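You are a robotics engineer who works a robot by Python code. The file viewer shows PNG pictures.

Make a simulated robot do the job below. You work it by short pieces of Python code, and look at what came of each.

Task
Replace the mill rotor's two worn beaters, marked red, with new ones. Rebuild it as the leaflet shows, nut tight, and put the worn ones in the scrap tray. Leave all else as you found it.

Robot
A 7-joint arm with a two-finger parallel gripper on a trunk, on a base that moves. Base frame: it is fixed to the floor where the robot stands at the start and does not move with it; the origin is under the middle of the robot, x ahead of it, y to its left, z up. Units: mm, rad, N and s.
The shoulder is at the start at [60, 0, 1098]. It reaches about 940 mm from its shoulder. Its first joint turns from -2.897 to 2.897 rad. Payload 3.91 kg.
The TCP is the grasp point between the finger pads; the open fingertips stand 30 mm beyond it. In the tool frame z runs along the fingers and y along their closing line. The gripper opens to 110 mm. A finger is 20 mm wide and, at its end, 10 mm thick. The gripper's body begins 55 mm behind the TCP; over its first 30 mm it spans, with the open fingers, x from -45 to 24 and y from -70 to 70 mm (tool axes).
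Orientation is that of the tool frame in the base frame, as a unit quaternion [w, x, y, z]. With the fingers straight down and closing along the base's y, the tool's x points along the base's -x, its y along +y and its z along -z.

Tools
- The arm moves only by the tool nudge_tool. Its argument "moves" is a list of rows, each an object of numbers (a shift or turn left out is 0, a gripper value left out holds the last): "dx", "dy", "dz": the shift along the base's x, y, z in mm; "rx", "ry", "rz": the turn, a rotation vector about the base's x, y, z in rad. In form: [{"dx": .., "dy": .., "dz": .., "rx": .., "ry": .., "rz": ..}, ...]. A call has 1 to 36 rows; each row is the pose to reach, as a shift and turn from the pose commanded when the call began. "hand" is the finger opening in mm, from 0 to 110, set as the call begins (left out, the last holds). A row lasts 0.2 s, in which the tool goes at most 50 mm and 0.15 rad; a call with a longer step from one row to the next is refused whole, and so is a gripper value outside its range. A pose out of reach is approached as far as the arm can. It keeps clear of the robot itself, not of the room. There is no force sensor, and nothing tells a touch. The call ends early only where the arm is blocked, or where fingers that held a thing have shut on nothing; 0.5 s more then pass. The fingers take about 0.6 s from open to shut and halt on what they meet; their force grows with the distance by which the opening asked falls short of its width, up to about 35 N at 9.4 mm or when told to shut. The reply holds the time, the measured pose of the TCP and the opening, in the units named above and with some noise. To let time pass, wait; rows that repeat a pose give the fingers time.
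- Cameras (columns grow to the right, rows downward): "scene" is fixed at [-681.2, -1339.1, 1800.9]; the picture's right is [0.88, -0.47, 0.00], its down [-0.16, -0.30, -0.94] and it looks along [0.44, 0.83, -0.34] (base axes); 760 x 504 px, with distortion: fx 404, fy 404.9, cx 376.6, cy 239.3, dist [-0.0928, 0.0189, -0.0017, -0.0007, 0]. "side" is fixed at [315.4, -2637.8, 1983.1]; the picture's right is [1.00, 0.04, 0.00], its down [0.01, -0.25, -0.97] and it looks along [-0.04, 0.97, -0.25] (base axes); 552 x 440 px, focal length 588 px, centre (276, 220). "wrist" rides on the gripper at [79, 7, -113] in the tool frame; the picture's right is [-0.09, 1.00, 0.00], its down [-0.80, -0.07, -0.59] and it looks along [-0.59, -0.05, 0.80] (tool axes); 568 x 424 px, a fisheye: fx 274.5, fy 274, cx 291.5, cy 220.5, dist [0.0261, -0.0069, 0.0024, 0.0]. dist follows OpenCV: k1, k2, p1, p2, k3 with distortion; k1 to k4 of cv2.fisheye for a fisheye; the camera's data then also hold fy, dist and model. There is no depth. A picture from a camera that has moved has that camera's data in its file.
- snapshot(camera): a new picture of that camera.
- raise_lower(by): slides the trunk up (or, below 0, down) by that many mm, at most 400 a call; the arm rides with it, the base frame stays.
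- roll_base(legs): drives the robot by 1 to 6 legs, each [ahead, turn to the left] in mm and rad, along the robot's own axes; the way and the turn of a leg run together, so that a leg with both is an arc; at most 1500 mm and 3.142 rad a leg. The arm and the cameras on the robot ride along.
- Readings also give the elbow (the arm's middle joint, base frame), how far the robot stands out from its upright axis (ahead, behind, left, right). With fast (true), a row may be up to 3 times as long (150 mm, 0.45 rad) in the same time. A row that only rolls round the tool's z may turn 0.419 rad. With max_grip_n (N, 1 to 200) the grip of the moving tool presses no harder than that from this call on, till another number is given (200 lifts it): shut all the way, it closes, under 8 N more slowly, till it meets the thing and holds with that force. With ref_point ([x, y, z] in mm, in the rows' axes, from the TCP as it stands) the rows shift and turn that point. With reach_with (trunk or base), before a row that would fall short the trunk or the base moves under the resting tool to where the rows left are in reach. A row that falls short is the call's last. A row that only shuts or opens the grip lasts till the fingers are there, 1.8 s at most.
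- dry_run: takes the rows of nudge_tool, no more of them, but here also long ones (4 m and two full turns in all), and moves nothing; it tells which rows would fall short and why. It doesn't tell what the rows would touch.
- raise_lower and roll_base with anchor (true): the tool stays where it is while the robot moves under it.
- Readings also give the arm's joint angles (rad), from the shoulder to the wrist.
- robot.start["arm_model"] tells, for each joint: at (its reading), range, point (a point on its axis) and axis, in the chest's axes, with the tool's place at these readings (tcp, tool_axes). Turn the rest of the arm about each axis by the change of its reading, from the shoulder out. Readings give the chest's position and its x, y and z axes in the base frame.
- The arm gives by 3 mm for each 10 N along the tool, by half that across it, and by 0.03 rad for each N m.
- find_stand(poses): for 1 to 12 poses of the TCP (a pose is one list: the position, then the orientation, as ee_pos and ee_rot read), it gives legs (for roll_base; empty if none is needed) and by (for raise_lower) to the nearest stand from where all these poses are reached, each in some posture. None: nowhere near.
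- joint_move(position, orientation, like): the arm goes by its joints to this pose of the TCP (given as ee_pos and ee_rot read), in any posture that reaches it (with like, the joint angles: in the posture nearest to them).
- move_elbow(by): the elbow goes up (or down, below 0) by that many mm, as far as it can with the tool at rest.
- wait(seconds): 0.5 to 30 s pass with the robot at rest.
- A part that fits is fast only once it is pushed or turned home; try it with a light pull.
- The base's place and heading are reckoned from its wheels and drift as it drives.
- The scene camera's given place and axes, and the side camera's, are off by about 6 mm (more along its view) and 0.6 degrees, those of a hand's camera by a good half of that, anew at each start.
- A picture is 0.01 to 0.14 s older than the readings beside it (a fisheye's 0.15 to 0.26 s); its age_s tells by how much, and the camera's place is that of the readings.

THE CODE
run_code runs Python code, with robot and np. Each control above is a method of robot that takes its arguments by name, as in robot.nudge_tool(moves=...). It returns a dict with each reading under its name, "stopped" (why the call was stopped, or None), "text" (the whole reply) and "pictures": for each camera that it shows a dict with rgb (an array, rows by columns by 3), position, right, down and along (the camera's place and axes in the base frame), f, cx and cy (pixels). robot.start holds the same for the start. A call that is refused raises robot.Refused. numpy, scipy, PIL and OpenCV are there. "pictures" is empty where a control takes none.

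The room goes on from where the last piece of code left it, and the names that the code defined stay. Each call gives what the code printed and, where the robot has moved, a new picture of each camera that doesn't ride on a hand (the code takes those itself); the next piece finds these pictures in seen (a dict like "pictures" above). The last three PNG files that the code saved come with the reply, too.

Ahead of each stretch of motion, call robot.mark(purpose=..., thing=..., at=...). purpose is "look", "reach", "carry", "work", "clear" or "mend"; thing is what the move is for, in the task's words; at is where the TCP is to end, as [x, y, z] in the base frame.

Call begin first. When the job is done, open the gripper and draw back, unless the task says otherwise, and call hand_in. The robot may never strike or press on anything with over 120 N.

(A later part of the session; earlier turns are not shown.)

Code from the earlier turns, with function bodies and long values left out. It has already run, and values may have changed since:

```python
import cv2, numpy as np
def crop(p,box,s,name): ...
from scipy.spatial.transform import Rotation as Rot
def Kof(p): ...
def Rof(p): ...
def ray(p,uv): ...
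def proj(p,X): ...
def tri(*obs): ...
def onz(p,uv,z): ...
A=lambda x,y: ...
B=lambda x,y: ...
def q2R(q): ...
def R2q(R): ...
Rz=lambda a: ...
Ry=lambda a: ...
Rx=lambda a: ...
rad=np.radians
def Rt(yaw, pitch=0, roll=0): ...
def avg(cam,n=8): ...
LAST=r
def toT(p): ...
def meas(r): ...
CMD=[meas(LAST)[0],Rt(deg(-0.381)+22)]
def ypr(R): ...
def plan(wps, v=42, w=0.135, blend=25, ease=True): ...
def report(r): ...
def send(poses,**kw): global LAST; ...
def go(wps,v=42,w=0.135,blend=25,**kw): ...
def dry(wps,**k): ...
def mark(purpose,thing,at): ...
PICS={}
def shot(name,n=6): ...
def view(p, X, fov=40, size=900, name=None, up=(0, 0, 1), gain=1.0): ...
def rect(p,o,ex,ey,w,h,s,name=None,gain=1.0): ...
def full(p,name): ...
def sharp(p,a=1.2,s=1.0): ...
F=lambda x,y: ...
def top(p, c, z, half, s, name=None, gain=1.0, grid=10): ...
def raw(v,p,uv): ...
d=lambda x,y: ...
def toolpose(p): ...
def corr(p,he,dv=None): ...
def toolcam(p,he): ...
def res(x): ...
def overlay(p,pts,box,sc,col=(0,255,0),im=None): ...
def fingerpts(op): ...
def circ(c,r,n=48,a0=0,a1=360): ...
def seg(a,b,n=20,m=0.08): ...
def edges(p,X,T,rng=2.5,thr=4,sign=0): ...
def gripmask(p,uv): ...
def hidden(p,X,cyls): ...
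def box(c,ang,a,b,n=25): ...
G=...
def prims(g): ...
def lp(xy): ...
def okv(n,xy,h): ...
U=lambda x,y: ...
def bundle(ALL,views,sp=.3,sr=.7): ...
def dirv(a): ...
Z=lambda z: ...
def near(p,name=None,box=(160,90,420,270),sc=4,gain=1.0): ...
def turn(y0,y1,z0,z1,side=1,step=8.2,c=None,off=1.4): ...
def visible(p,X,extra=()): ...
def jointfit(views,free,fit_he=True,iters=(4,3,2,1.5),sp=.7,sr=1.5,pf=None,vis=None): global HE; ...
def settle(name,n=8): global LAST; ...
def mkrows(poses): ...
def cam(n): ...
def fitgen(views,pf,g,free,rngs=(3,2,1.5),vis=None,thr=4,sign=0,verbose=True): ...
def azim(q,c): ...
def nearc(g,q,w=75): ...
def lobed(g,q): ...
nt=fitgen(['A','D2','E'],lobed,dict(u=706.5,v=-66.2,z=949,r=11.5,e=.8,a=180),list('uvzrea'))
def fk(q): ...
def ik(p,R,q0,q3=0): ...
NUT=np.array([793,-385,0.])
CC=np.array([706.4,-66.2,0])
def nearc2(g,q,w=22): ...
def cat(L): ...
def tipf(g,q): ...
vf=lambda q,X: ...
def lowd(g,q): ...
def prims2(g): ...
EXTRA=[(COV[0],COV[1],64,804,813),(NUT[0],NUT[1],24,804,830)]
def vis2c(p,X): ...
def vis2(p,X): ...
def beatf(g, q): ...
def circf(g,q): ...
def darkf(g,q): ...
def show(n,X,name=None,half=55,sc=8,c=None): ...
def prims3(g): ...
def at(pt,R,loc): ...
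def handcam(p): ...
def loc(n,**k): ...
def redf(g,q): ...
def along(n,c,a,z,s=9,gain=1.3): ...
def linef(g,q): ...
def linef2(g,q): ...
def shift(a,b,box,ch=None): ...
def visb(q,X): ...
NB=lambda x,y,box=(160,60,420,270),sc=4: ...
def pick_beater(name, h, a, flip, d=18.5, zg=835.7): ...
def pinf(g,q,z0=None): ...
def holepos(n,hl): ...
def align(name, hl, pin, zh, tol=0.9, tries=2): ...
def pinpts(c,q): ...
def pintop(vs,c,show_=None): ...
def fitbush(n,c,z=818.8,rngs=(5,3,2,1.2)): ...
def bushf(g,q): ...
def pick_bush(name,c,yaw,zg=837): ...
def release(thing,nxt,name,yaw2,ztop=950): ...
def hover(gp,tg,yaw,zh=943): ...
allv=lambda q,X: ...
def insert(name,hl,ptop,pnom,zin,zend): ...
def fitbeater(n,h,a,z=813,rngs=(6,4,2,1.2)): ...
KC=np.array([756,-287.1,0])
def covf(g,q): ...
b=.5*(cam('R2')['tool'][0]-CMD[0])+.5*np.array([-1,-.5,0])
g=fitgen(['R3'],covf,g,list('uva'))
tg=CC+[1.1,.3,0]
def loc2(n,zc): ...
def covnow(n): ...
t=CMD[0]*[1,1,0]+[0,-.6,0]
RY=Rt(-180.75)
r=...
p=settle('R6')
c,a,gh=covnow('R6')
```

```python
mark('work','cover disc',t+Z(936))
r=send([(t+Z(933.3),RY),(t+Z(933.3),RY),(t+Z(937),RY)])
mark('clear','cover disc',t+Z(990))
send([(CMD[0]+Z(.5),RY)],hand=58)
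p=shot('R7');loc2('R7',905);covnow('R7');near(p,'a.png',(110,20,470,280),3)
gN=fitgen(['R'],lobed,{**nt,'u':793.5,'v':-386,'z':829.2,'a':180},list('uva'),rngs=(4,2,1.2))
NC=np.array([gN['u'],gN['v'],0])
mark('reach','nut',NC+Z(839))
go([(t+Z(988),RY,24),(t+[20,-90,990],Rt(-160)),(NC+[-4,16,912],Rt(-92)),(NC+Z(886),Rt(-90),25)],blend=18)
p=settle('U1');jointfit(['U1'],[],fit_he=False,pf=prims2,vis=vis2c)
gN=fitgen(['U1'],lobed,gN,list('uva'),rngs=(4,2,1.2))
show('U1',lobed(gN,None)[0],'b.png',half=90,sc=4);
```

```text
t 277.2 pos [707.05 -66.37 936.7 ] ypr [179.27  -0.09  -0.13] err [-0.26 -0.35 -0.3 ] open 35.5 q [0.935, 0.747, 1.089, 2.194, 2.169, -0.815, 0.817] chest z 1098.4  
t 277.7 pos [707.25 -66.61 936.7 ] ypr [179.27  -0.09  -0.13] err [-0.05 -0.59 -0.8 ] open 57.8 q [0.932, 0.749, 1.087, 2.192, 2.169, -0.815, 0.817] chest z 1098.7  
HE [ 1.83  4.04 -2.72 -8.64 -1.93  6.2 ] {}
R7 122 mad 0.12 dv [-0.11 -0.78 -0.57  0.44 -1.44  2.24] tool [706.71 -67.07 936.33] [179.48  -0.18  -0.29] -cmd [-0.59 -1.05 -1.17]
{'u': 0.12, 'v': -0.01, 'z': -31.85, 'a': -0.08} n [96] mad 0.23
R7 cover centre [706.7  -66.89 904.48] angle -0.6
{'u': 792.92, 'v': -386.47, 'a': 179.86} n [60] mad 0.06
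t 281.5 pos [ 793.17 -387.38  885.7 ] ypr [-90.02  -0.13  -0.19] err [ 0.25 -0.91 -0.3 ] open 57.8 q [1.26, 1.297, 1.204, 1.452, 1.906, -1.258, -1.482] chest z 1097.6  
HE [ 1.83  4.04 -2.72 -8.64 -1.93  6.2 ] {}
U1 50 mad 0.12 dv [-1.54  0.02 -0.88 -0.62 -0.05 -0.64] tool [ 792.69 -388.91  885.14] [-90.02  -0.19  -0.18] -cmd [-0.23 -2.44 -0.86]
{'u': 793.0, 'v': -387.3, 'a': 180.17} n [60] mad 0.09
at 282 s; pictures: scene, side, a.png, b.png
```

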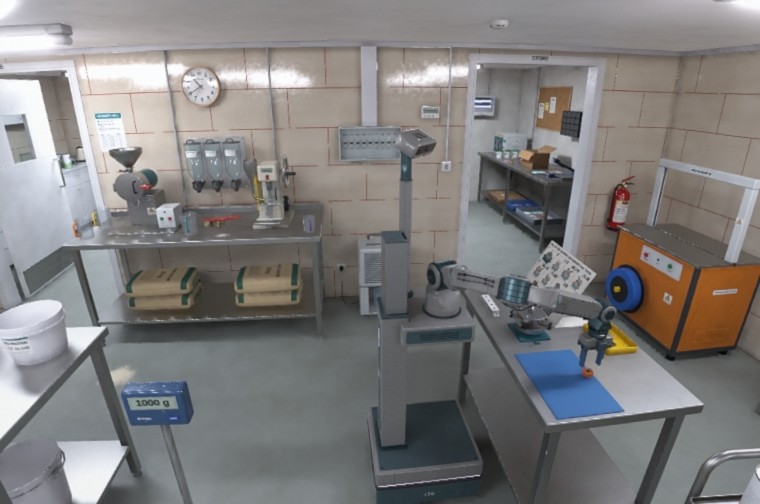

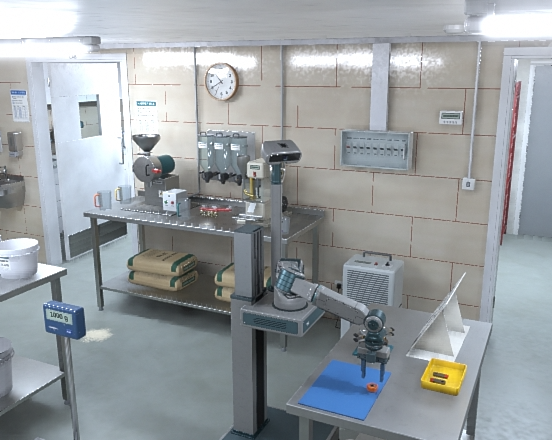

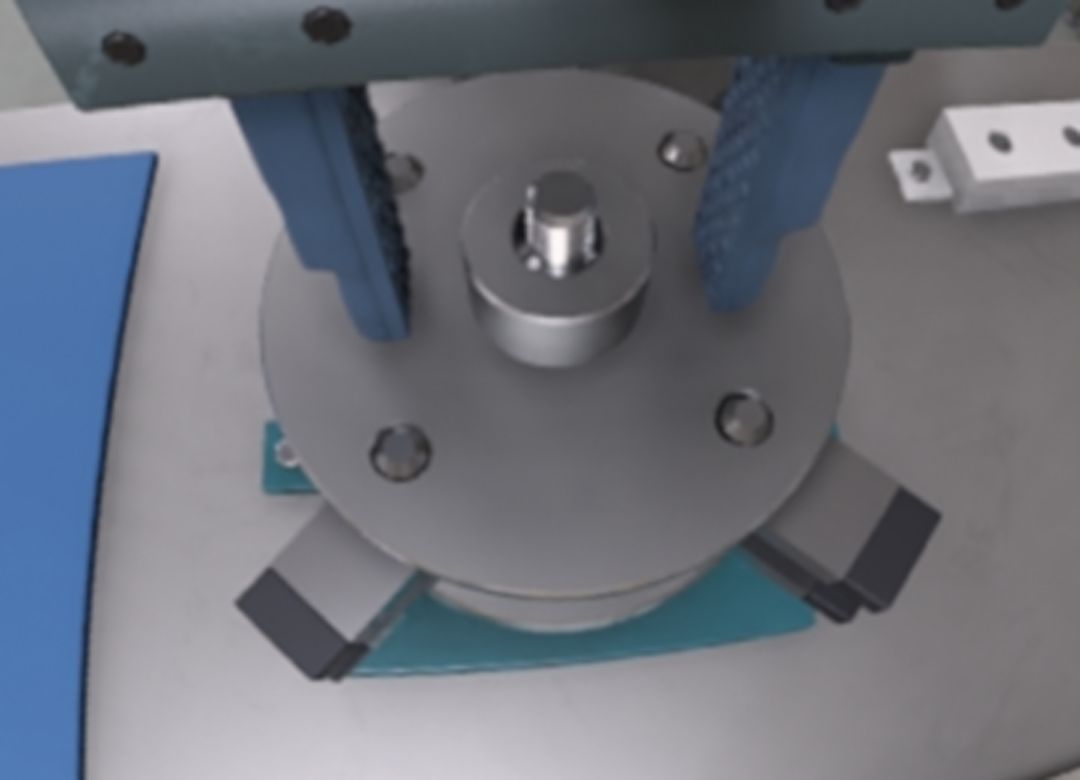

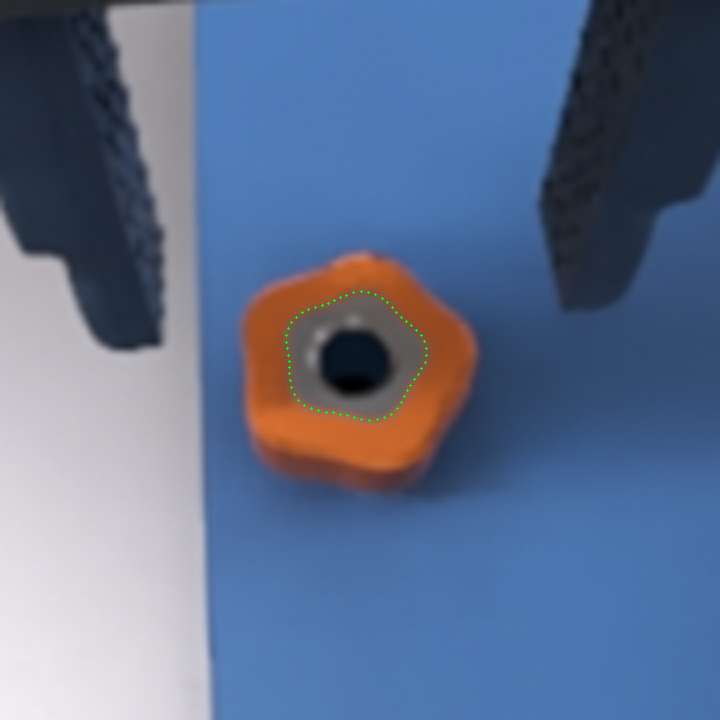

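```python
t=CMD[0]*[1,1,0]+[-.3,1.3,0]
r=go([(t+Z(858),Rt(-90),20),(t+Z(839.6),Rt(-90),10)])
p=shot('U2');gh=fitgen([handcam('U2')],lobed,{**nt,'u':0,'v':0,'z':-10,'a':-90},list('uva'),rngs=(4,2,1.2),vis=lambda q,X:np.ones(len(X),bool))
near(p,'a.png',(110,20,470,280),3)
assert meas(r)[0][2]<842.5 and np.hypot(gh['u'],gh['v'])<3
r=send([(CMD[0],CMD[1])],hand=0);assert 37<r['opening']<41
mark('carry','nut',CC+Z(965))
tg=np.array([706.9,-65.8,0])
go([(t+Z(890),Rt(-90),24),(t+[-25,100,995],Rt(-58)),(tg+Z(997),Rt(-18),36),(tg+Z(978),Rt(-18),9)],blend=30)
assert LAST['opening']>37
p=settle('U3');G.update(cu=706.5,cv=-66.5,a0=-.65);jointfit(['U3'],['cu','cv','a0'],fit_he=False)
def nutnow(n,z=None,a=-90):
    gh=fitgen([handcam(n)],lobed,{**nt,'u':0,'v':0.5,'z':z or -10,'a':a},list('uva') if z else list('uvza'),rngs=(4,2,1.2),vis=lambda q,X:np.ones(len(X),bool))
    t,R=cam(n)['tool'];c=t+R@np.array([-gh['u'],gh['v'],-gh['z']]);print(n,'nut',c,'angle',round(gh['a']+ypr(R)[0],2));return c,gh
for n in('M','N','U3'): nutnow(n,-10)
near(p,'b.png',(110,20,470,280),3);
```

```text
t 283.4 pos [ 792.83 -386.01  839.9 ] ypr [-90.02  -0.13  -0.19] err [ 0.21 -0.84  0.3 ] open 57.8 q [1.243, 1.356, 1.15, 1.449, 1.859, -1.194, -1.464] chest z 1097.6  
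{'u': 0.21, 'v': 0.81, 'a': -89.98} n [60] mad 0.27
t 284.4 pos [ 792.91 -386.19  840.  ] ypr [-90.02  -0.13  -0.19] err [ 0.29 -1.03  0.4 ] open 38.7 q [1.243, 1.356, 1.15, 1.447, 1.859, -1.196, -1.464] chest z 1097.6  
t 287.9 pos [706.67 -64.9  976.8 ] ypr [-17.88  -0.18  -0.19] err [-0.23  0.9  -1.2 ] open 38.7 q [1.115, 1.103, 1.532, 2.169, 1.95, -1.29, -1.834] chest z 1097.4  
HE [ 1.83  4.04 -2.72 -8.64 -1.93  6.2 ] {'cu': 706.72, 'cv': -66.49, 'a0': -0.65}
U3 227 mad 0.13 dv [-0.67 -1.1   0.59  0.38  1.45 -0.83] tool [705.82 -65.79 977.73] [-17.94  -0.15  -0.24] -cmd [-1.08  0.01 -0.27]
{'u': 0.31, 'v': 0.27, 'a': -90.48} n [58] mad 0.30
M nut [707.03 -66.03 951.7 ] angle -108.63
{'u': -0.25, 'v': 0.25, 'a': -90.42} n [57] mad 0.36
N nut [706.63 -65.97 954.71] angle -108.6
{'u': 0.2, 'v': 0.2, 'a': -90.22} n [59] mad 0.35
U3 nut [706.03 -65.69 967.73] angle -108.16
at 288 s; pictures: scene, side, a.png, b.png
```

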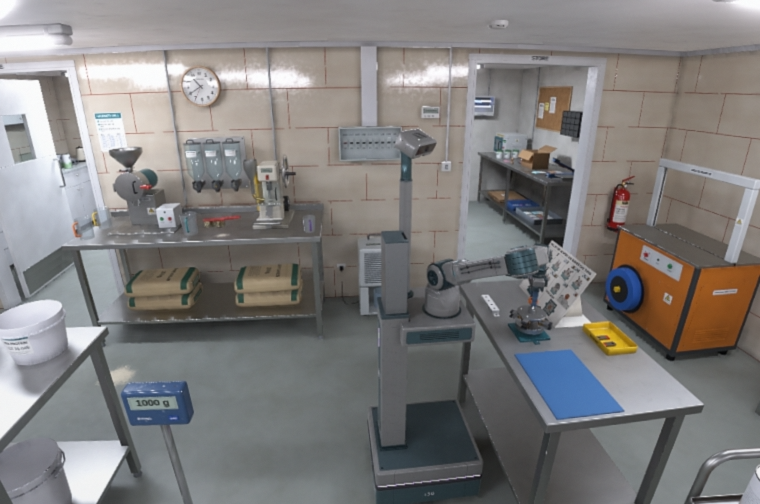

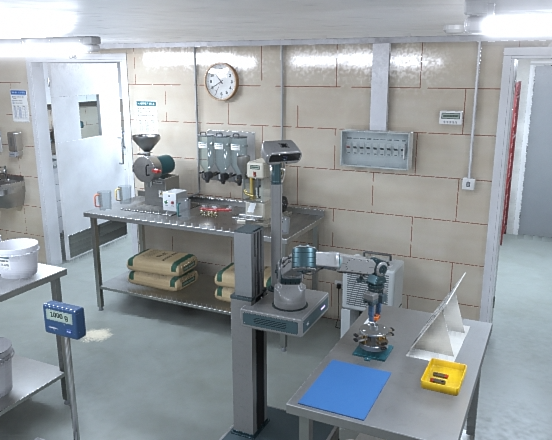

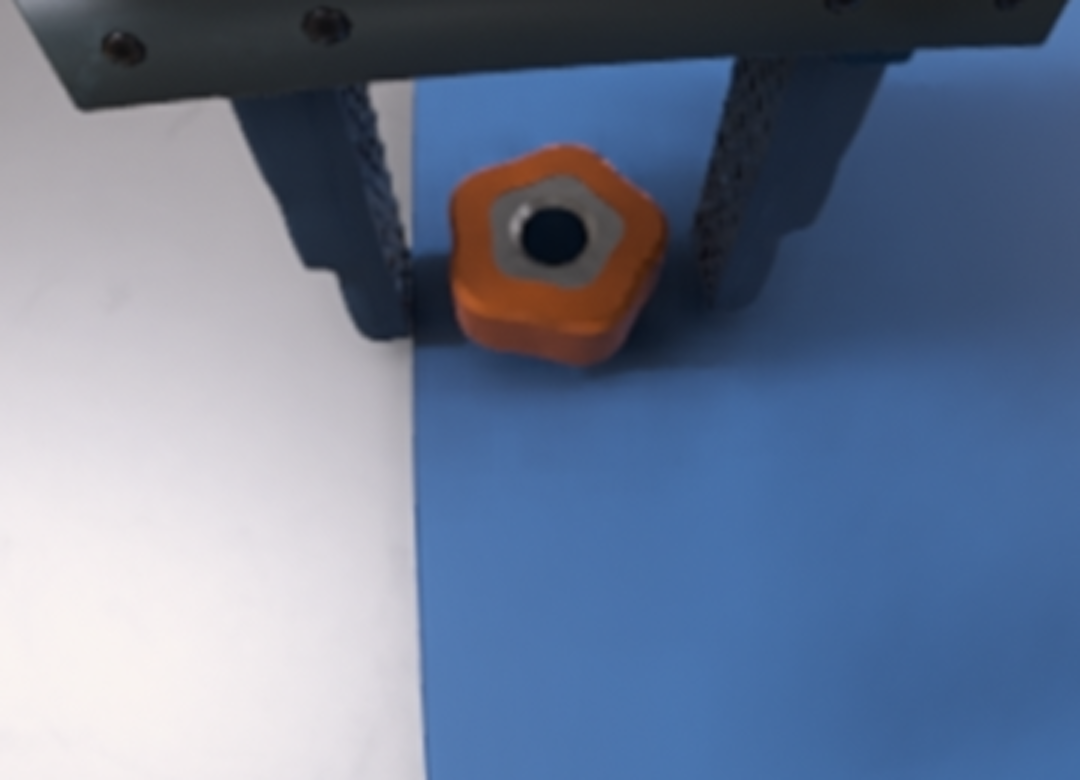

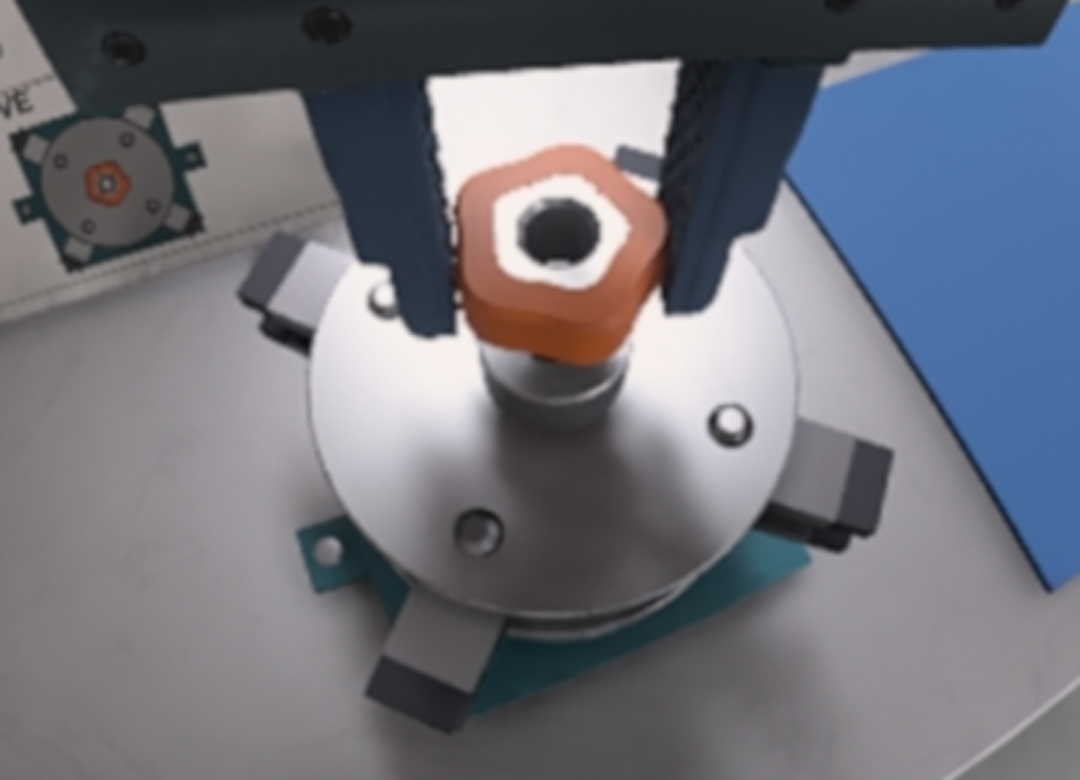

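```python
t=CMD[0]*[1,1,0]+[.4,-.1,0]
r=send([(t+Z(z),Rt(-18)) for z in(975,971,967.5,964.5,962.3)])
p=settle('U4');jointfit(['U4'],[],fit_he=False);c,gh=nutnow('U4',-10)
near(p,'a.png',(110,20,470,280),3)
assert c[2]<959.5
mark('work','nut',CC+Z(959))
C0=np.array([707.0,-65.7,0]);z0=CMD[0][2]
r=send([(C0-.4*dirv(-26+90)+Z(z0),Rt(-26))]+turn(-26,-306,z0,z0-1.0,side=-1,step=20,off=.4))
p=settle('U5');jointfit(['U5'],[],fit_he=False);c,gh=nutnow('U5',-10)
near(p,'b.png',(110,20,470,280),3);
```

```text
t 289.6 pos [706.27 -66.04 966.3 ] ypr [-17.88  -0.18  -0.19] err [-1.03 -0.14  4.  ] open 38.7 q [1.103, 1.117, 1.503, 2.173, 1.923, -1.272, -1.826] chest z 1097.6  
HE [ 1.83  4.04 -2.72 -8.64 -1.93  6.2 ] {}
U4 221 mad 0.14 dv [ 0.36 -0.66  0.2  -0.33  0.87 -0.25] tool [706.56 -65.92 966.12] [-17.98  -0.19  -0.25] -cmd [-0.74 -0.02  3.82]
{'u': 0.12, 'v': 0.14, 'a': -90.47} n [60] mad 0.34
U4 nut [706.67 -65.86 956.12] angle -108.45
t 293.5 pos [706.19 -66.39 962.6 ] ypr [54.41 -0.14 -0.08] err [-1.13 -0.45  1.3 ] open 38.7 q [0.623, 0.452, 0.663, 2.176, 2.676, -0.654, 2.566] chest z 1098.7  
HE [ 1.83  4.04 -2.72 -8.64 -1.93  6.2 ] {}
U5 165 mad 0.24 dv [ 1.51 -0.46  0.39  0.54  0.34  0.28] tool [706.7  -66.07 963.47] [54.38 -0.24 -0.17] -cmd [-0.62 -0.13  2.17]
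{'u': 0.25, 'v': -0.02, 'a': -90.01} n [60] mad 0.18
U5 nut [706.86 -65.93 953.46] angle -35.63
at 294 s; pictures: scene, side, a.png, b.png
```

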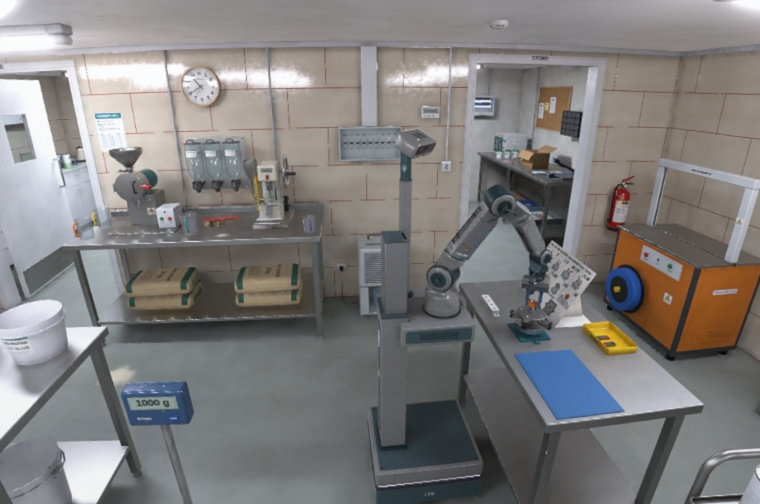

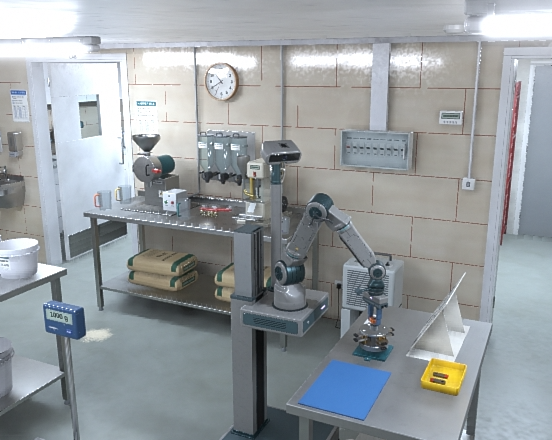

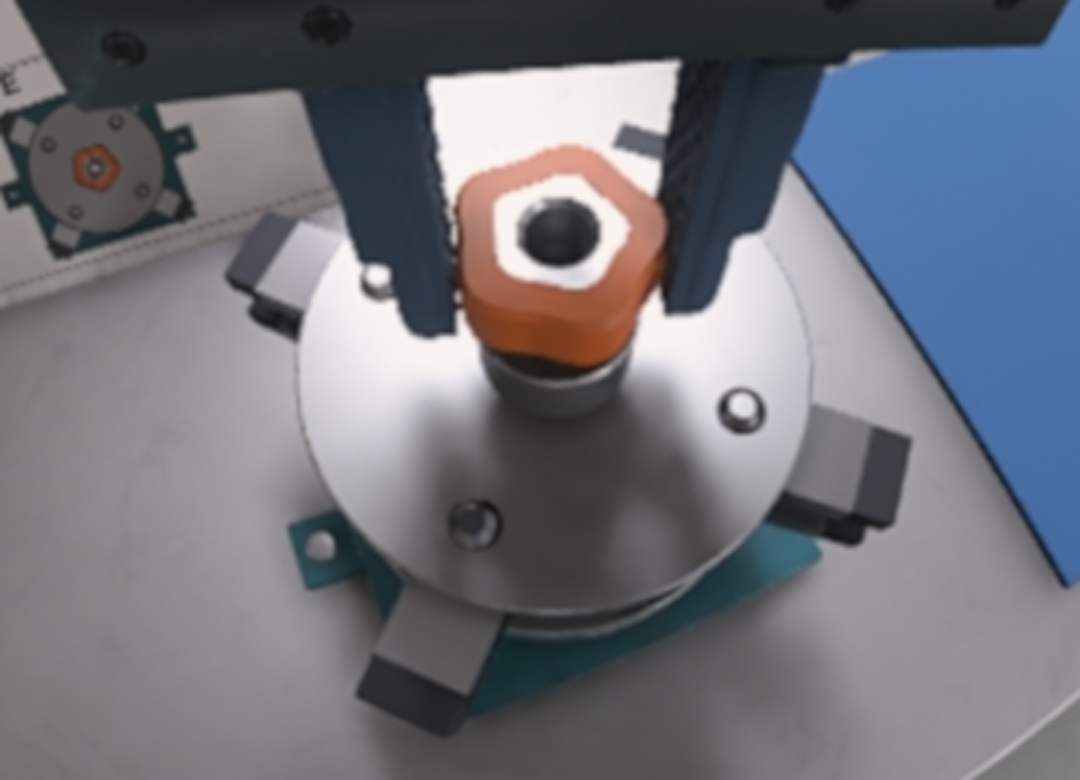

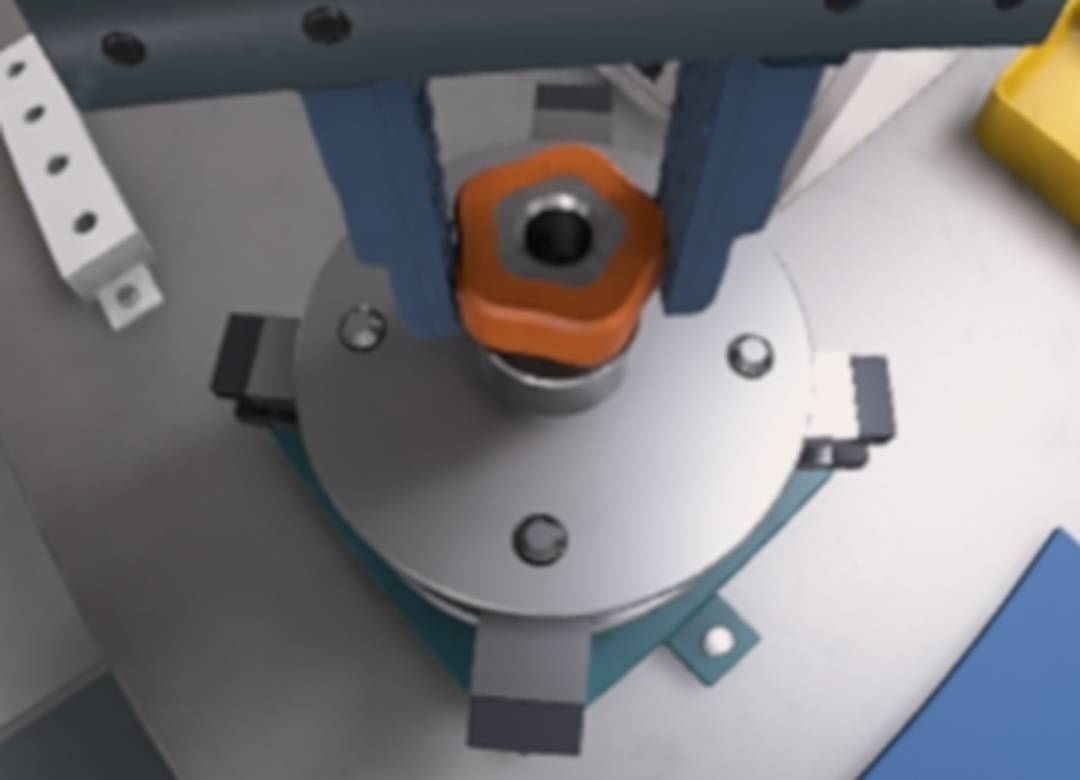

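```python
print(CMD[0], ypr(CMD[1]), C0)
print(meas(LAST))
print(LAST['text'])
p=shot('t0'); near(p,'a.png',(110,20,470,280),3)
print(nutnow('t0',-10))
```

```text
[707.32 -65.94 961.3 ] [54. -0.  0.] [707.  -65.7   0. ]
(array([706.19, -66.39, 962.6 ]), array([[-0.58, -0.81,  0.  ],
       [-0.81,  0.58, -0.  ],
       [ 0.  , -0.  , -1.  ]]))
time: 294.0
ee_pos: [629.9, -326.1, 962.6]
ee_rot: [-0.001, -0.279, 0.96, -0.002]
opening: 38.7
joint angles: [0.623, 0.452, 0.663, 2.176, 2.676, -0.654, 2.566]
elbow: [396.4, -306.9, 1430.3]
trunk travel left (down, up): [-543.0, 67.0]
robot x, y, heading: [216.8, -132.0, -0.381]
stands out: [518.0, 255.0, 258.0, 258.0]
chest position: [213.6, -132.0, 1098.7]
chest axes: [[0.9285, -0.3712, 0.0007], [0.3712, 0.9285, 0.0], [-0.0007, 0.0003, 1.0]]
{'u': 0.24, 'v': -0.01, 'a': -90.56} n [60] mad 0.15
t0 nut [705.34 -65.47 953.07] angle -36.19
(array([705.34, -65.47, 953.07]), {'u': np.float64(0.23938855349731197), 'v': np.float64(-0.009914870051146881), 'z': -10, 'r': np.float64(11.84963124853459), 'e': np.float64(0.7411151863078218), 'a': np.float64(-90.55862181453891)})
at 294 s; pictures: a.png
```

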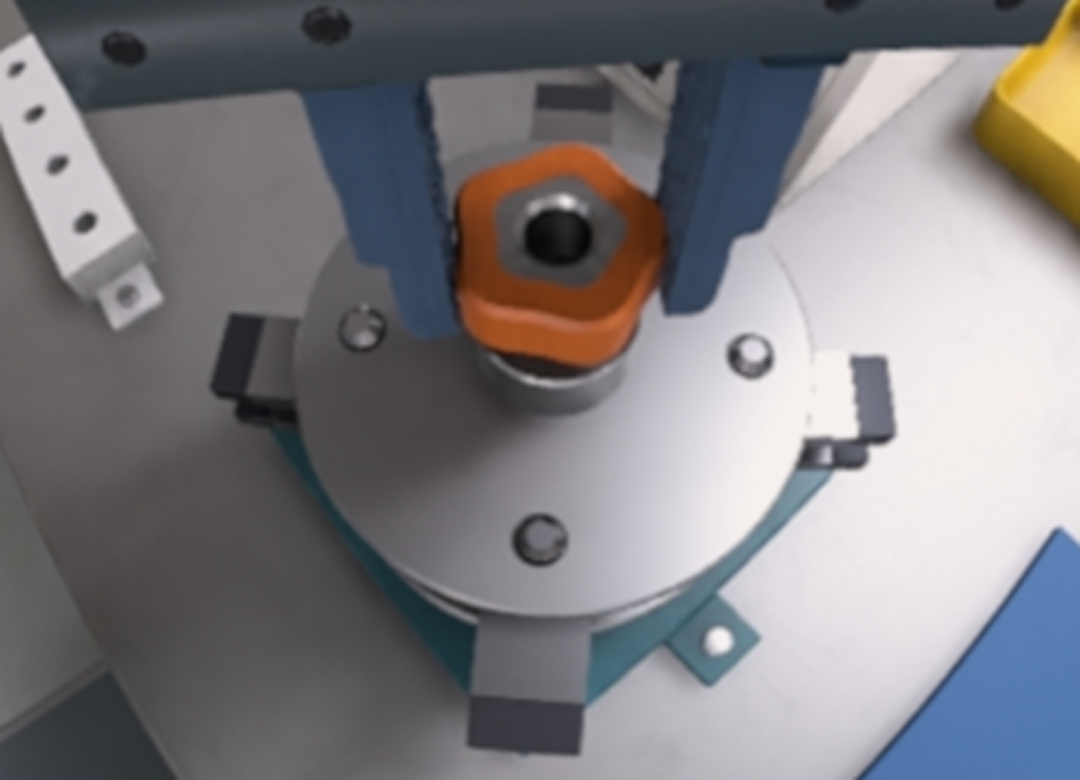

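```python
mark('work','nut',C0+Z(961.6))
zg=963.0
send([(C0+Z(zg),Rt(-306))]*2,hand=54)
send(turn(-306,-18,zg,zg,step=23,off=0)+[(C0-.4*dirv(72)+Z(zg),Rt(-18))])
p=shot('t1a'); near(p,'a.png',(110,20,470,280),3)
nutnow('t1a',-10)
```

```text
t 294.7 pos [706.75 -67.24 962.3 ] ypr [53.91 -0.28 -0.16] err [-0.25 -1.54 -0.7 ] open 54.0 q [0.618, 0.454, 0.66, 2.178, 2.674, -0.649, 2.576] chest z 1098.1  
t 297.8 pos [706.36 -67.08 962.3 ] ypr [-17.88   0.19  -0.18] err [-0.51 -1.   -0.7 ] open 54.0 q [1.107, 1.145, 1.517, 2.182, 1.895, -1.293, -1.81] chest z 1098.1  
{'u': 1.01, 'v': -0.2, 'a': -89.59} n [49] mad 0.39
t1a nut [708.17 -66.29 953.17] angle -107.39
at 298 s; pictures: scene, side, a.png
```

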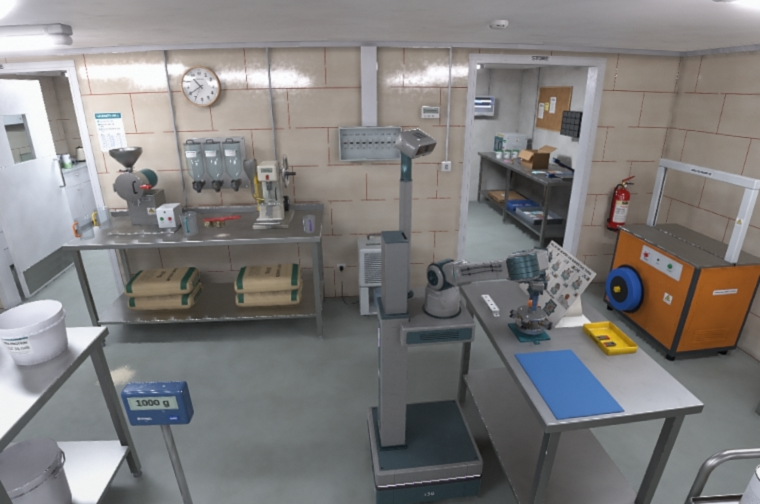

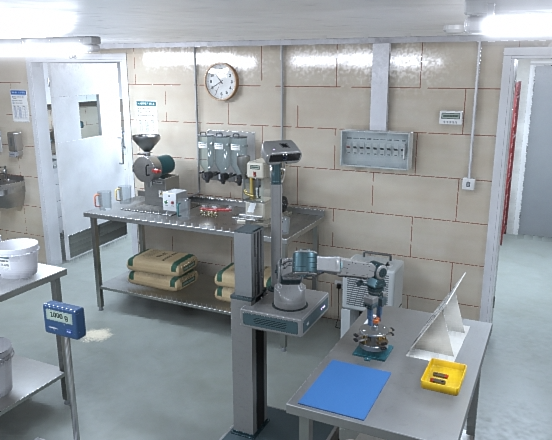

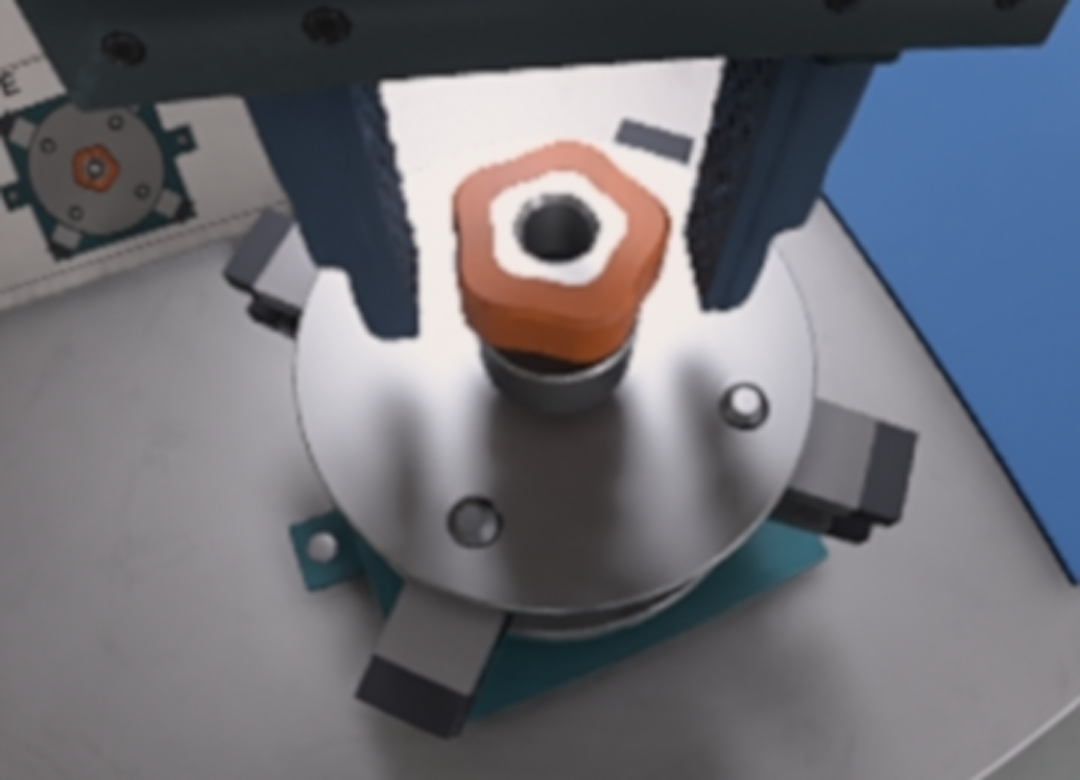

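```python
send([(CMD[0],CMD[1])],hand=0)
send(turn(-18,-306,963.0,961.6,side=-1,step=20,off=.4))
p=shot('t1b'); near(p,'a.png',(110,20,470,280),3)
nutnow('t1b',-10); nutnow('t1b')
```

```text
t 298.3 pos [706.4  -67.17 962.3 ] ypr [-17.88   0.19  -0.18] err [-0.48 -1.09 -0.7 ] open 39.0 q [1.107, 1.145, 1.517, 2.182, 1.895, -1.293, -1.81] chest z 1098.1  
t 301.7 pos [706.77 -66.48 961.6 ] ypr [53.8   0.16 -0.28] err [-0.56 -0.55  0.  ] open 39.0 q [0.632, 0.459, 0.67, 2.182, 2.665, -0.642, 2.581] chest z 1098.3  
{'u': 1.06, 'v': -0.28, 'a': -90.13} n [60] mad 0.25
t1b nut [707.13 -65.01 951.82] angle -36.33
{'u': -0.31, 'v': 0.07, 'z': -7.84, 'a': -89.69} n [60] mad 0.09
t1b nut [706.04 -65.91 953.97] angle -35.89
at 302 s; pictures: scene, side, a.png
```

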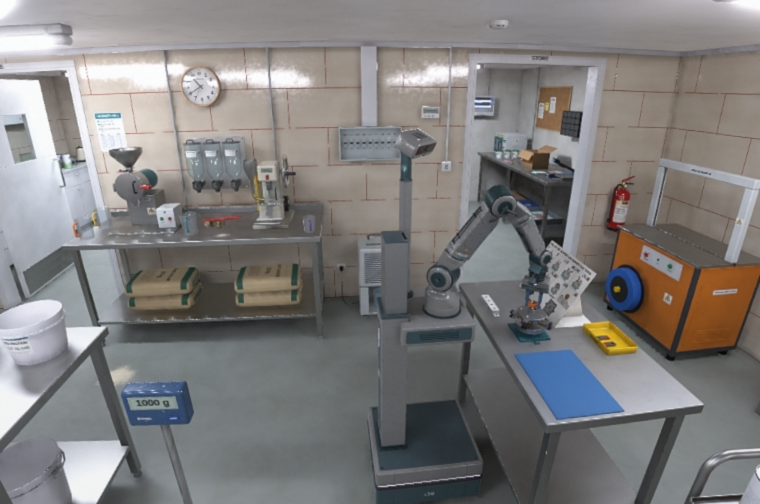

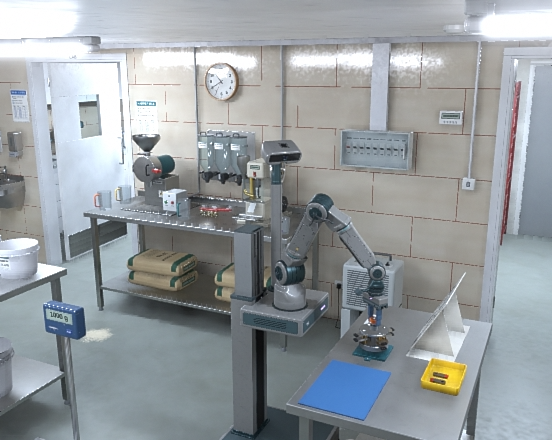

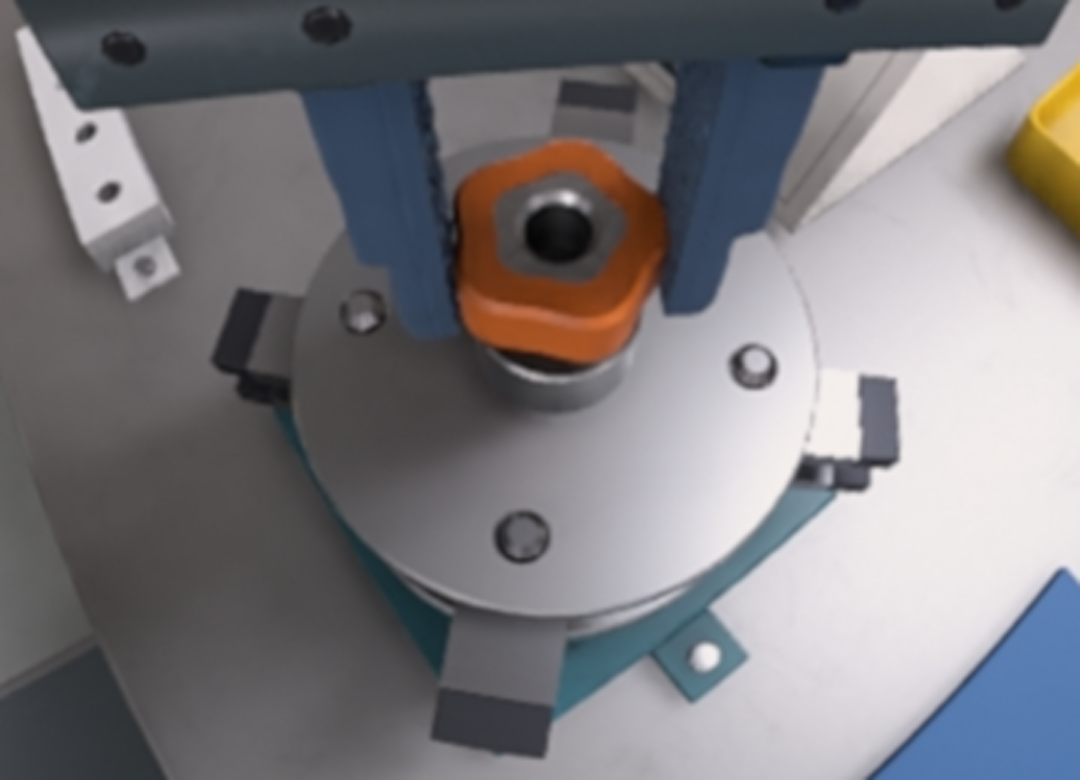

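```python
nutnow('t0'); nutnow('t1a')
p=shot('t1c'); nutnow('t1c'); nutnow('t1c',-10)
print(list(PICS.keys())[-25:])
near(p,'a.png',(110,20,470,280),3)
```

```text
{'u': -0.48, 'v': 0.08, 'z': -8.88, 'a': -90.44} n [60] mad 0.17
t0 nut [704.85 -66.   954.2 ] angle -36.08
{'u': -1.35, 'v': 0.52, 'z': -6.31, 'a': -89.52} n [60] mad 0.15
t1a nut [706.12 -64.87 956.85] angle -107.32
{'u': -0.36, 'v': 0.07, 'z': -7.76, 'a': -89.63} n [60] mad 0.15
t1c nut [706.   -65.95 954.06] angle -35.83
{'u': 1.08, 'v': -0.23, 'a': -90.38} n [60] mad 0.26
t1c nut [707.11 -64.97 951.82] angle -36.58
['P2', 'P3', 'P3i', 'P3ie', 'Q1', 'Q1d', 'Q3', 'Q3i', 'Q3ie', 'R1', 'R2', 'R3', 'R4', 'R5', 'R6', 'R7', 'U1', 'U2', 'U3', 'U4', 'U5', 't0', 't1a', 't1b', 't1c']
at 302 s; pictures: a.png
```

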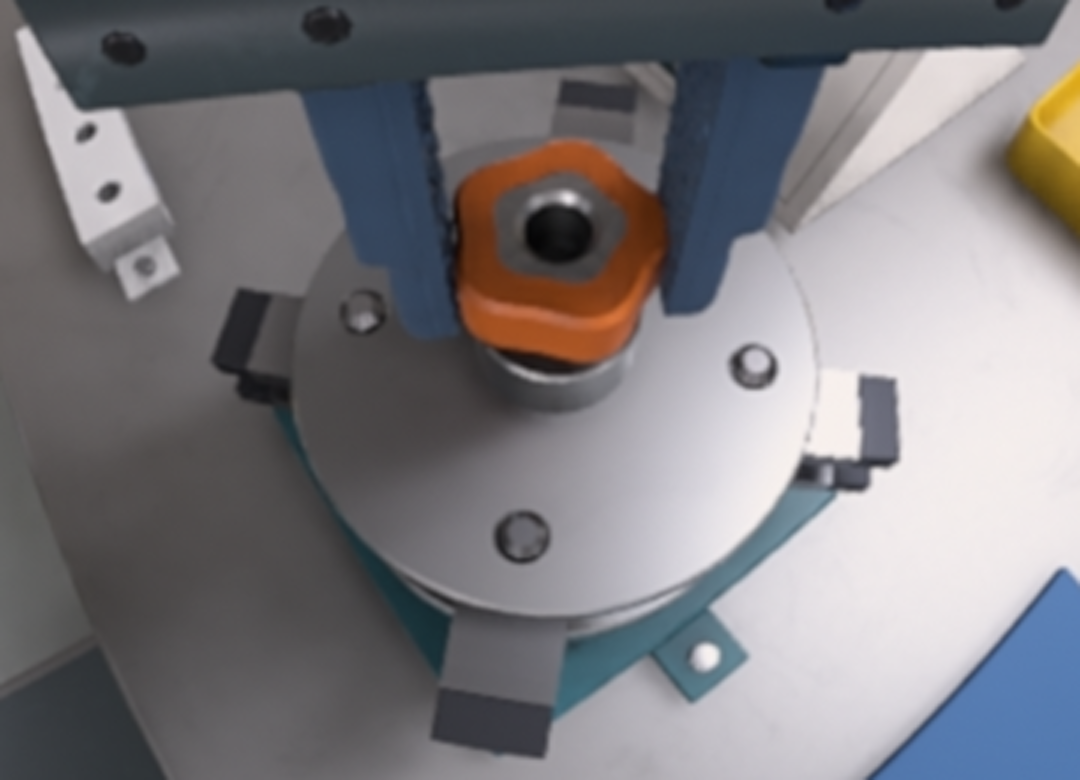

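```python
print(G); print(nt)
from PIL import Image
ims=[]
for n in ['U3','U4','U5','t0','t1a','t1c']:
    im=np.clip(PICS[n]['rgb'],0,255).astype(np.uint8)[55:175,245:345]
    ims.append(np.array(Image.fromarray(im).resize((500,600),Image.BICUBIC)))
    print(n,PICS[n]['cmd'][0],ypr(PICS[n]['cmd'][1]),PICS[n]['open'])
Image.fromarray(np.vstack([np.hstack(ims[:3]),np.hstack(ims[3:])])).save('a.png')
print(list(PICS.keys()))
```

```text
{'cu': np.float64(706.723288724704), 'cv': np.float64(-66.49131317388701), 'zc': np.float64(904.5004040391151), 'Rc': np.float64(61.891622954420356), 'Rp': np.float64(46.18317147179634), 'a0': np.float64(-0.6543717374849102), 'rh': np.float64(5.7603355598902235), 'mu': np.float64(696.2611945377523), 'mv': np.float64(-399.5932506399511), 'mz': np.float64(802.0333971412928), 'ma': np.float64(-0.9167053731108347), 'mA': np.float64(251.49632776752702), 'mB': np.float64(367.59121683315453), 'bz': np.float64(810.3987359164589), 'bA': np.float64(139.99657437004277), 'bB': np.float64(140.04679281951704), 'ba': np.float64(-0.994229962868621), 'bu': np.float64(706.7107140478889), 'bv': np.float64(-66.3263893426707), 'du': 706.6, 'dv': -66.3, 'dz': np.float64(849.1987132674421), 'hz': np.float64(896.5117412867968), 'hr': np.float64(16.08813754118471), 'tz': np.float64(802.0374364033033), 'tl': np.float64(92.57570658839803), 'tw': np.float64(12.474940859697655), 'ku': np.float64(756.0496144434436), 'kv': np.float64(-287.07941041630204), 'kz': np.float64(812.5718927750315), 'ka': np.float64(-1.6889864552641558)}
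{'u': np.float64(706.4706183375387), 'v': np.float64(-66.35032700684188), 'z': np.float64(948.8753081017965), 'r': np.float64(11.84963124853459), 'e': np.float64(0.7411151863078218), 'a': np.float64(179.0191628567949)}
U3 [706.9 -65.8 978. ] [-18.  -0.   0.] 38.7
U4 [707.3 -65.9 962.3] [-18.  -0.   0.] 38.7
U5 [707.32 -65.94 961.3 ] [54. -0.  0.] 38.7
t0 [707.32 -65.94 961.3 ] [54. -0.  0.] 38.7
t1a [706.88 -66.08 963.  ] [-18.  -0.   0.] 54.0
t1c [707.32 -65.94 961.6 ] [54. -0.  0.] 39.0
['A', 'B', 'C', 'D', 'W1', 'D2', 'E', 'F', 'G', 'H', 'I', 'J', 'K', 'L', 'M', 'N', 'O', 'P', 'Q', 'Q2', 'R', 'S', 'T', 'U', 'V', 'V2', 'W', 'X', 'Y1', 'Y2', 'tmp', 'M1', 'Z1', 'Z2', 'Z3', 'S1', 'Z4', 'Z5', 'Z6', 'T1', 'B1', 'B2', 'B3', 'S2', 'B4', 'B5', 'B6', 'M2', 'B7', 'B8', 'B9', 'S3', 'B10', 'B11', 'B12', 'T2', 'N2', 'N2g', 'I1', 'N2b', 'N2bd', 'I2', 'I2+', 'I2++', 'I3', 'I4', 'I5', 'N1', 'N1d', 'J1', 'J2', 'J2e', 'K1', 'K1d', 'K2', 'K2i', 'K2ie', 'L1', 'L1d', 'L2', 'L2i', 'L2ie', 'O1', 'O1d', 'O2', 'O2i', 'O2ie', 'P1', 'P1d', 'P2', 'P3', 'P3i', 'P3ie', 'Q1', 'Q1d', 'Q3', 'Q3i', 'Q3ie', 'R1', 'R2', 'R3', 'R4', 'R5', 'R6', 'R7', 'U1', 'U2', 'U3', 'U4', 'U5', 't0', 't1a', 't1b', 't1c']
at 302 s; pictures: a.png
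```

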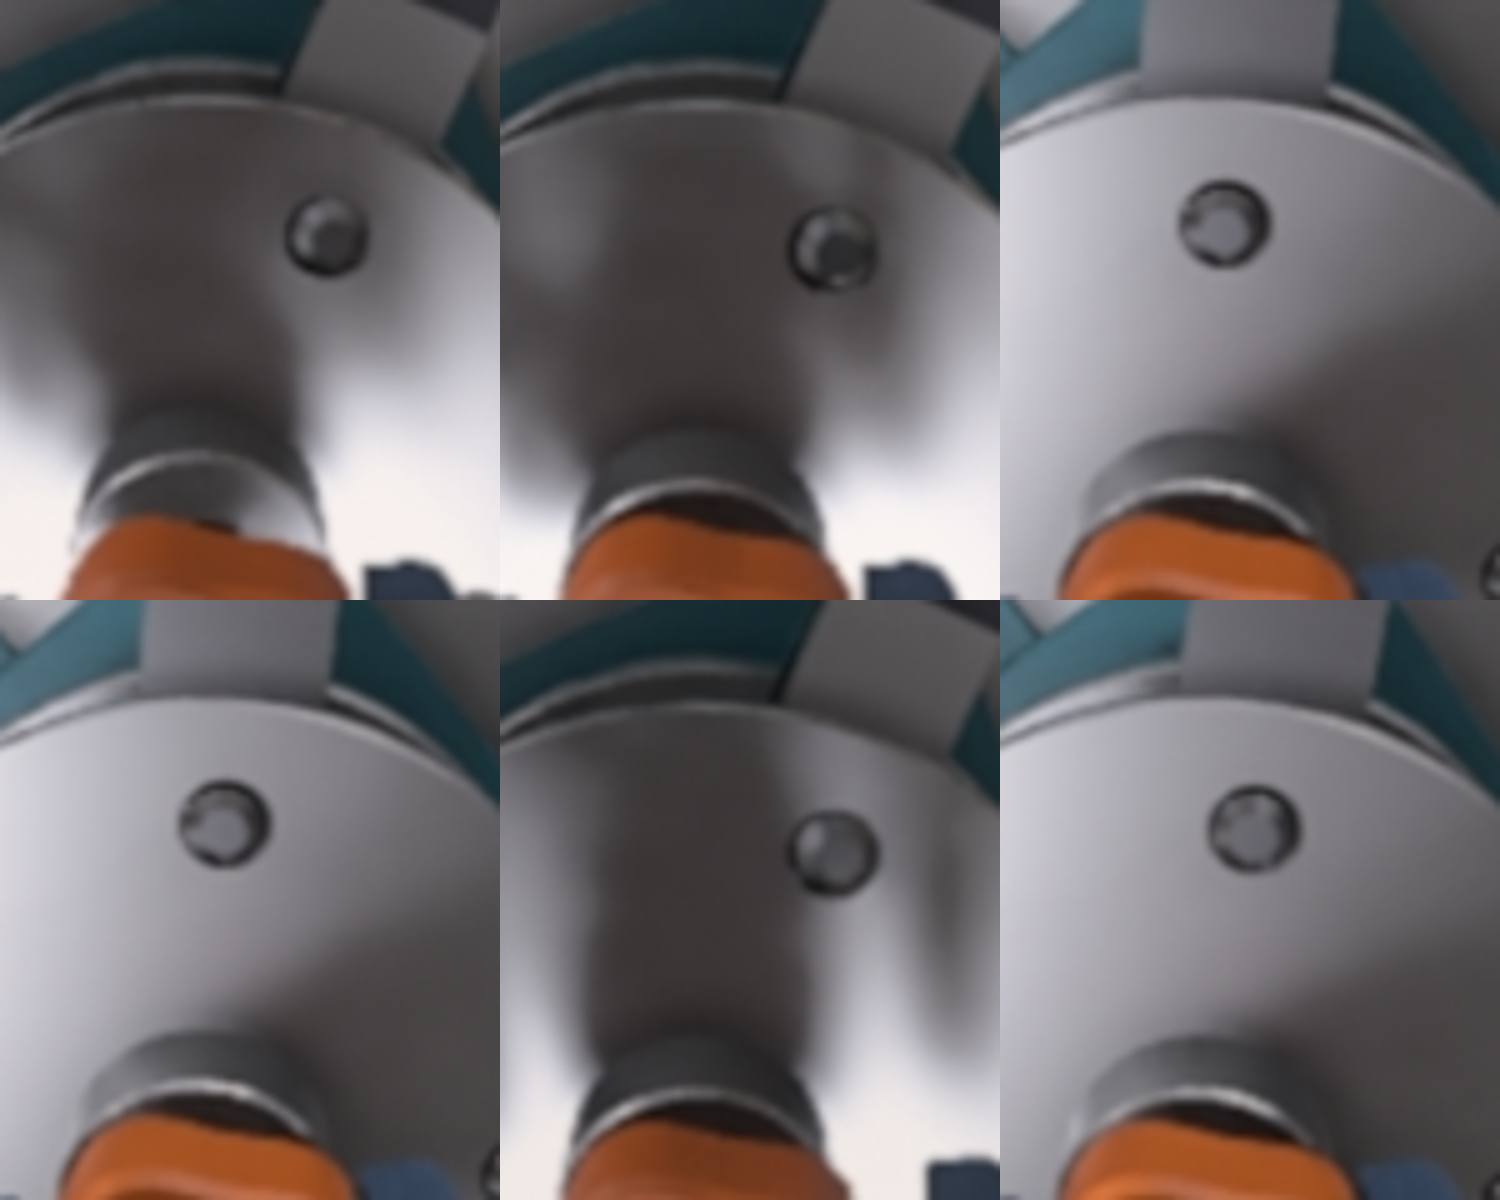

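```python
def both(g,q):
    Xd,Td=circ((0,0,0),G['Rc'],120)
    Xn,Tn=lobed({**nt,'u':0,'v':0,'z':g['h'],'a':g['a']},q)
    Rr=Rot.from_rotvec([rad(g['tx']),rad(g['ty']),0]).as_matrix()
    return np.vstack([Xd,Xn])@Rr.T+[g['u'],g['v'],g['z']],np.vstack([Td,Tn])@Rr.T
def nuth(n,a=-90,h=None,tilt=False):
    zc=PICS[n]['cmd'][0][2]
    def vis(q,X):
        ok=np.ones(len(X),bool); ok[:120]=X[:120,0]<8; return ok
    g={'u':0,'v':0,'z':904.5-zc,'h':h or zc-9-904.5,'a':a,'tx':0,'ty':0}
    g=fitgen([handcam(n)],both,g,['u','v','z','h','a']+(['tx','ty'] if tilt else []),rngs=(4,2.5,1.5,1.2),vis=vis,verbose=False)
    print(n,'cmd z %.1f yaw %.0f'%(zc,ypr(PICS[n]['cmd'][1])[0]),'open',PICS[n]['open'],{k:round(float(v),2) for k,v in g.items()},'nut top %.2f'%(904.5+g['h']),'tcp %.2f'%(904.5-g['z']))
    return g
for n in ['U4','U5','t0','t1a','t1b','t1c']: nuth(n)
for n in ['D2','E','F','G','H','I','J','K','L','M','N','O']:
    print(n,PICS[n]['cmd'][0],ypr(PICS[n]['cmd'][1]),PICS[n].get('open'))
```

```text
U4 cmd z 962.3 yaw -18 open 38.7 {'u': 0.21, 'v': -0.3, 'z': -64.48, 'h': 54.06, 'a': -89.94, 'tx': 0.0, 'ty': 0.0} nut top 958.56 tcp 968.98
U5 cmd z 961.3 yaw 54 open 38.7 {'u': -0.28, 'v': 0.13, 'z': -61.35, 'h': 52.17, 'a': -90.09, 'tx': 0.0, 'ty': 0.0} nut top 956.67 tcp 965.85
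t0 cmd z 961.3 yaw 54 open 38.7 {'u': -0.26, 'v': 0.14, 'z': -61.42, 'h': 52.24, 'a': -90.32, 'tx': 0.0, 'ty': 0.0} nut top 956.74 tcp 965.92
t1a cmd z 963.0 yaw -18 open 54.0 {'u': 0.08, 'v': -0.01, 'z': -60.7, 'h': 52.19, 'a': -90.04, 'tx': 0.0, 'ty': 0.0} nut top 956.69 tcp 965.20
t1b cmd z 961.6 yaw 54 open 39.0 {'u': -0.53, 'v': 0.17, 'z': -58.79, 'h': 51.32, 'a': -89.52, 'tx': 0.0, 'ty': 0.0} nut top 955.82 tcp 963.29
t1c cmd z 961.6 yaw 54 open 39.0 {'u': -0.53, 'v': 0.17, 'z': -58.79, 'h': 51.32, 'a': -89.26, 'tx': 0.0, 'ty': 0.0} nut top 955.82 tcp 963.29
D2 [ 708.  -70. 1005.] [-126.   -0.    0.] 70.1
E [707.53 -66.02 959.  ] [-126.   -0.    0.] 58.0
F [707.53 -66.02 959.  ] [-126.   -0.    0.] 39.0
G [707.73 -64.77 959.4 ] [-72.  -0.   0.] 39.0
H [705.97 -63.87 960.6 ] [18. -0.  0.] 39.0
I [706.09 -64.55 963.5 ] [18. -0.  0.] 39.0
J [705.2 -65.5 959. ] [90. -0.  0.] 54.1
K [705.2 -65.5 959. ] [90. -0.  0.] 39.1
L [705.89 -64.55 963.5 ] [18. -0.  0.] 39.1
M [706.51 -66.17 965.8 ] [-18.  -0.   0.] 38.9
N [706.51 -66.17 968.9 ] [-18.  -0.   0.] 39.2
O [706.51 -66.17 969.7 ] [-18.  -0.   0.] 39.0
at 302 s; pictures: none, as the robot has not moved
```

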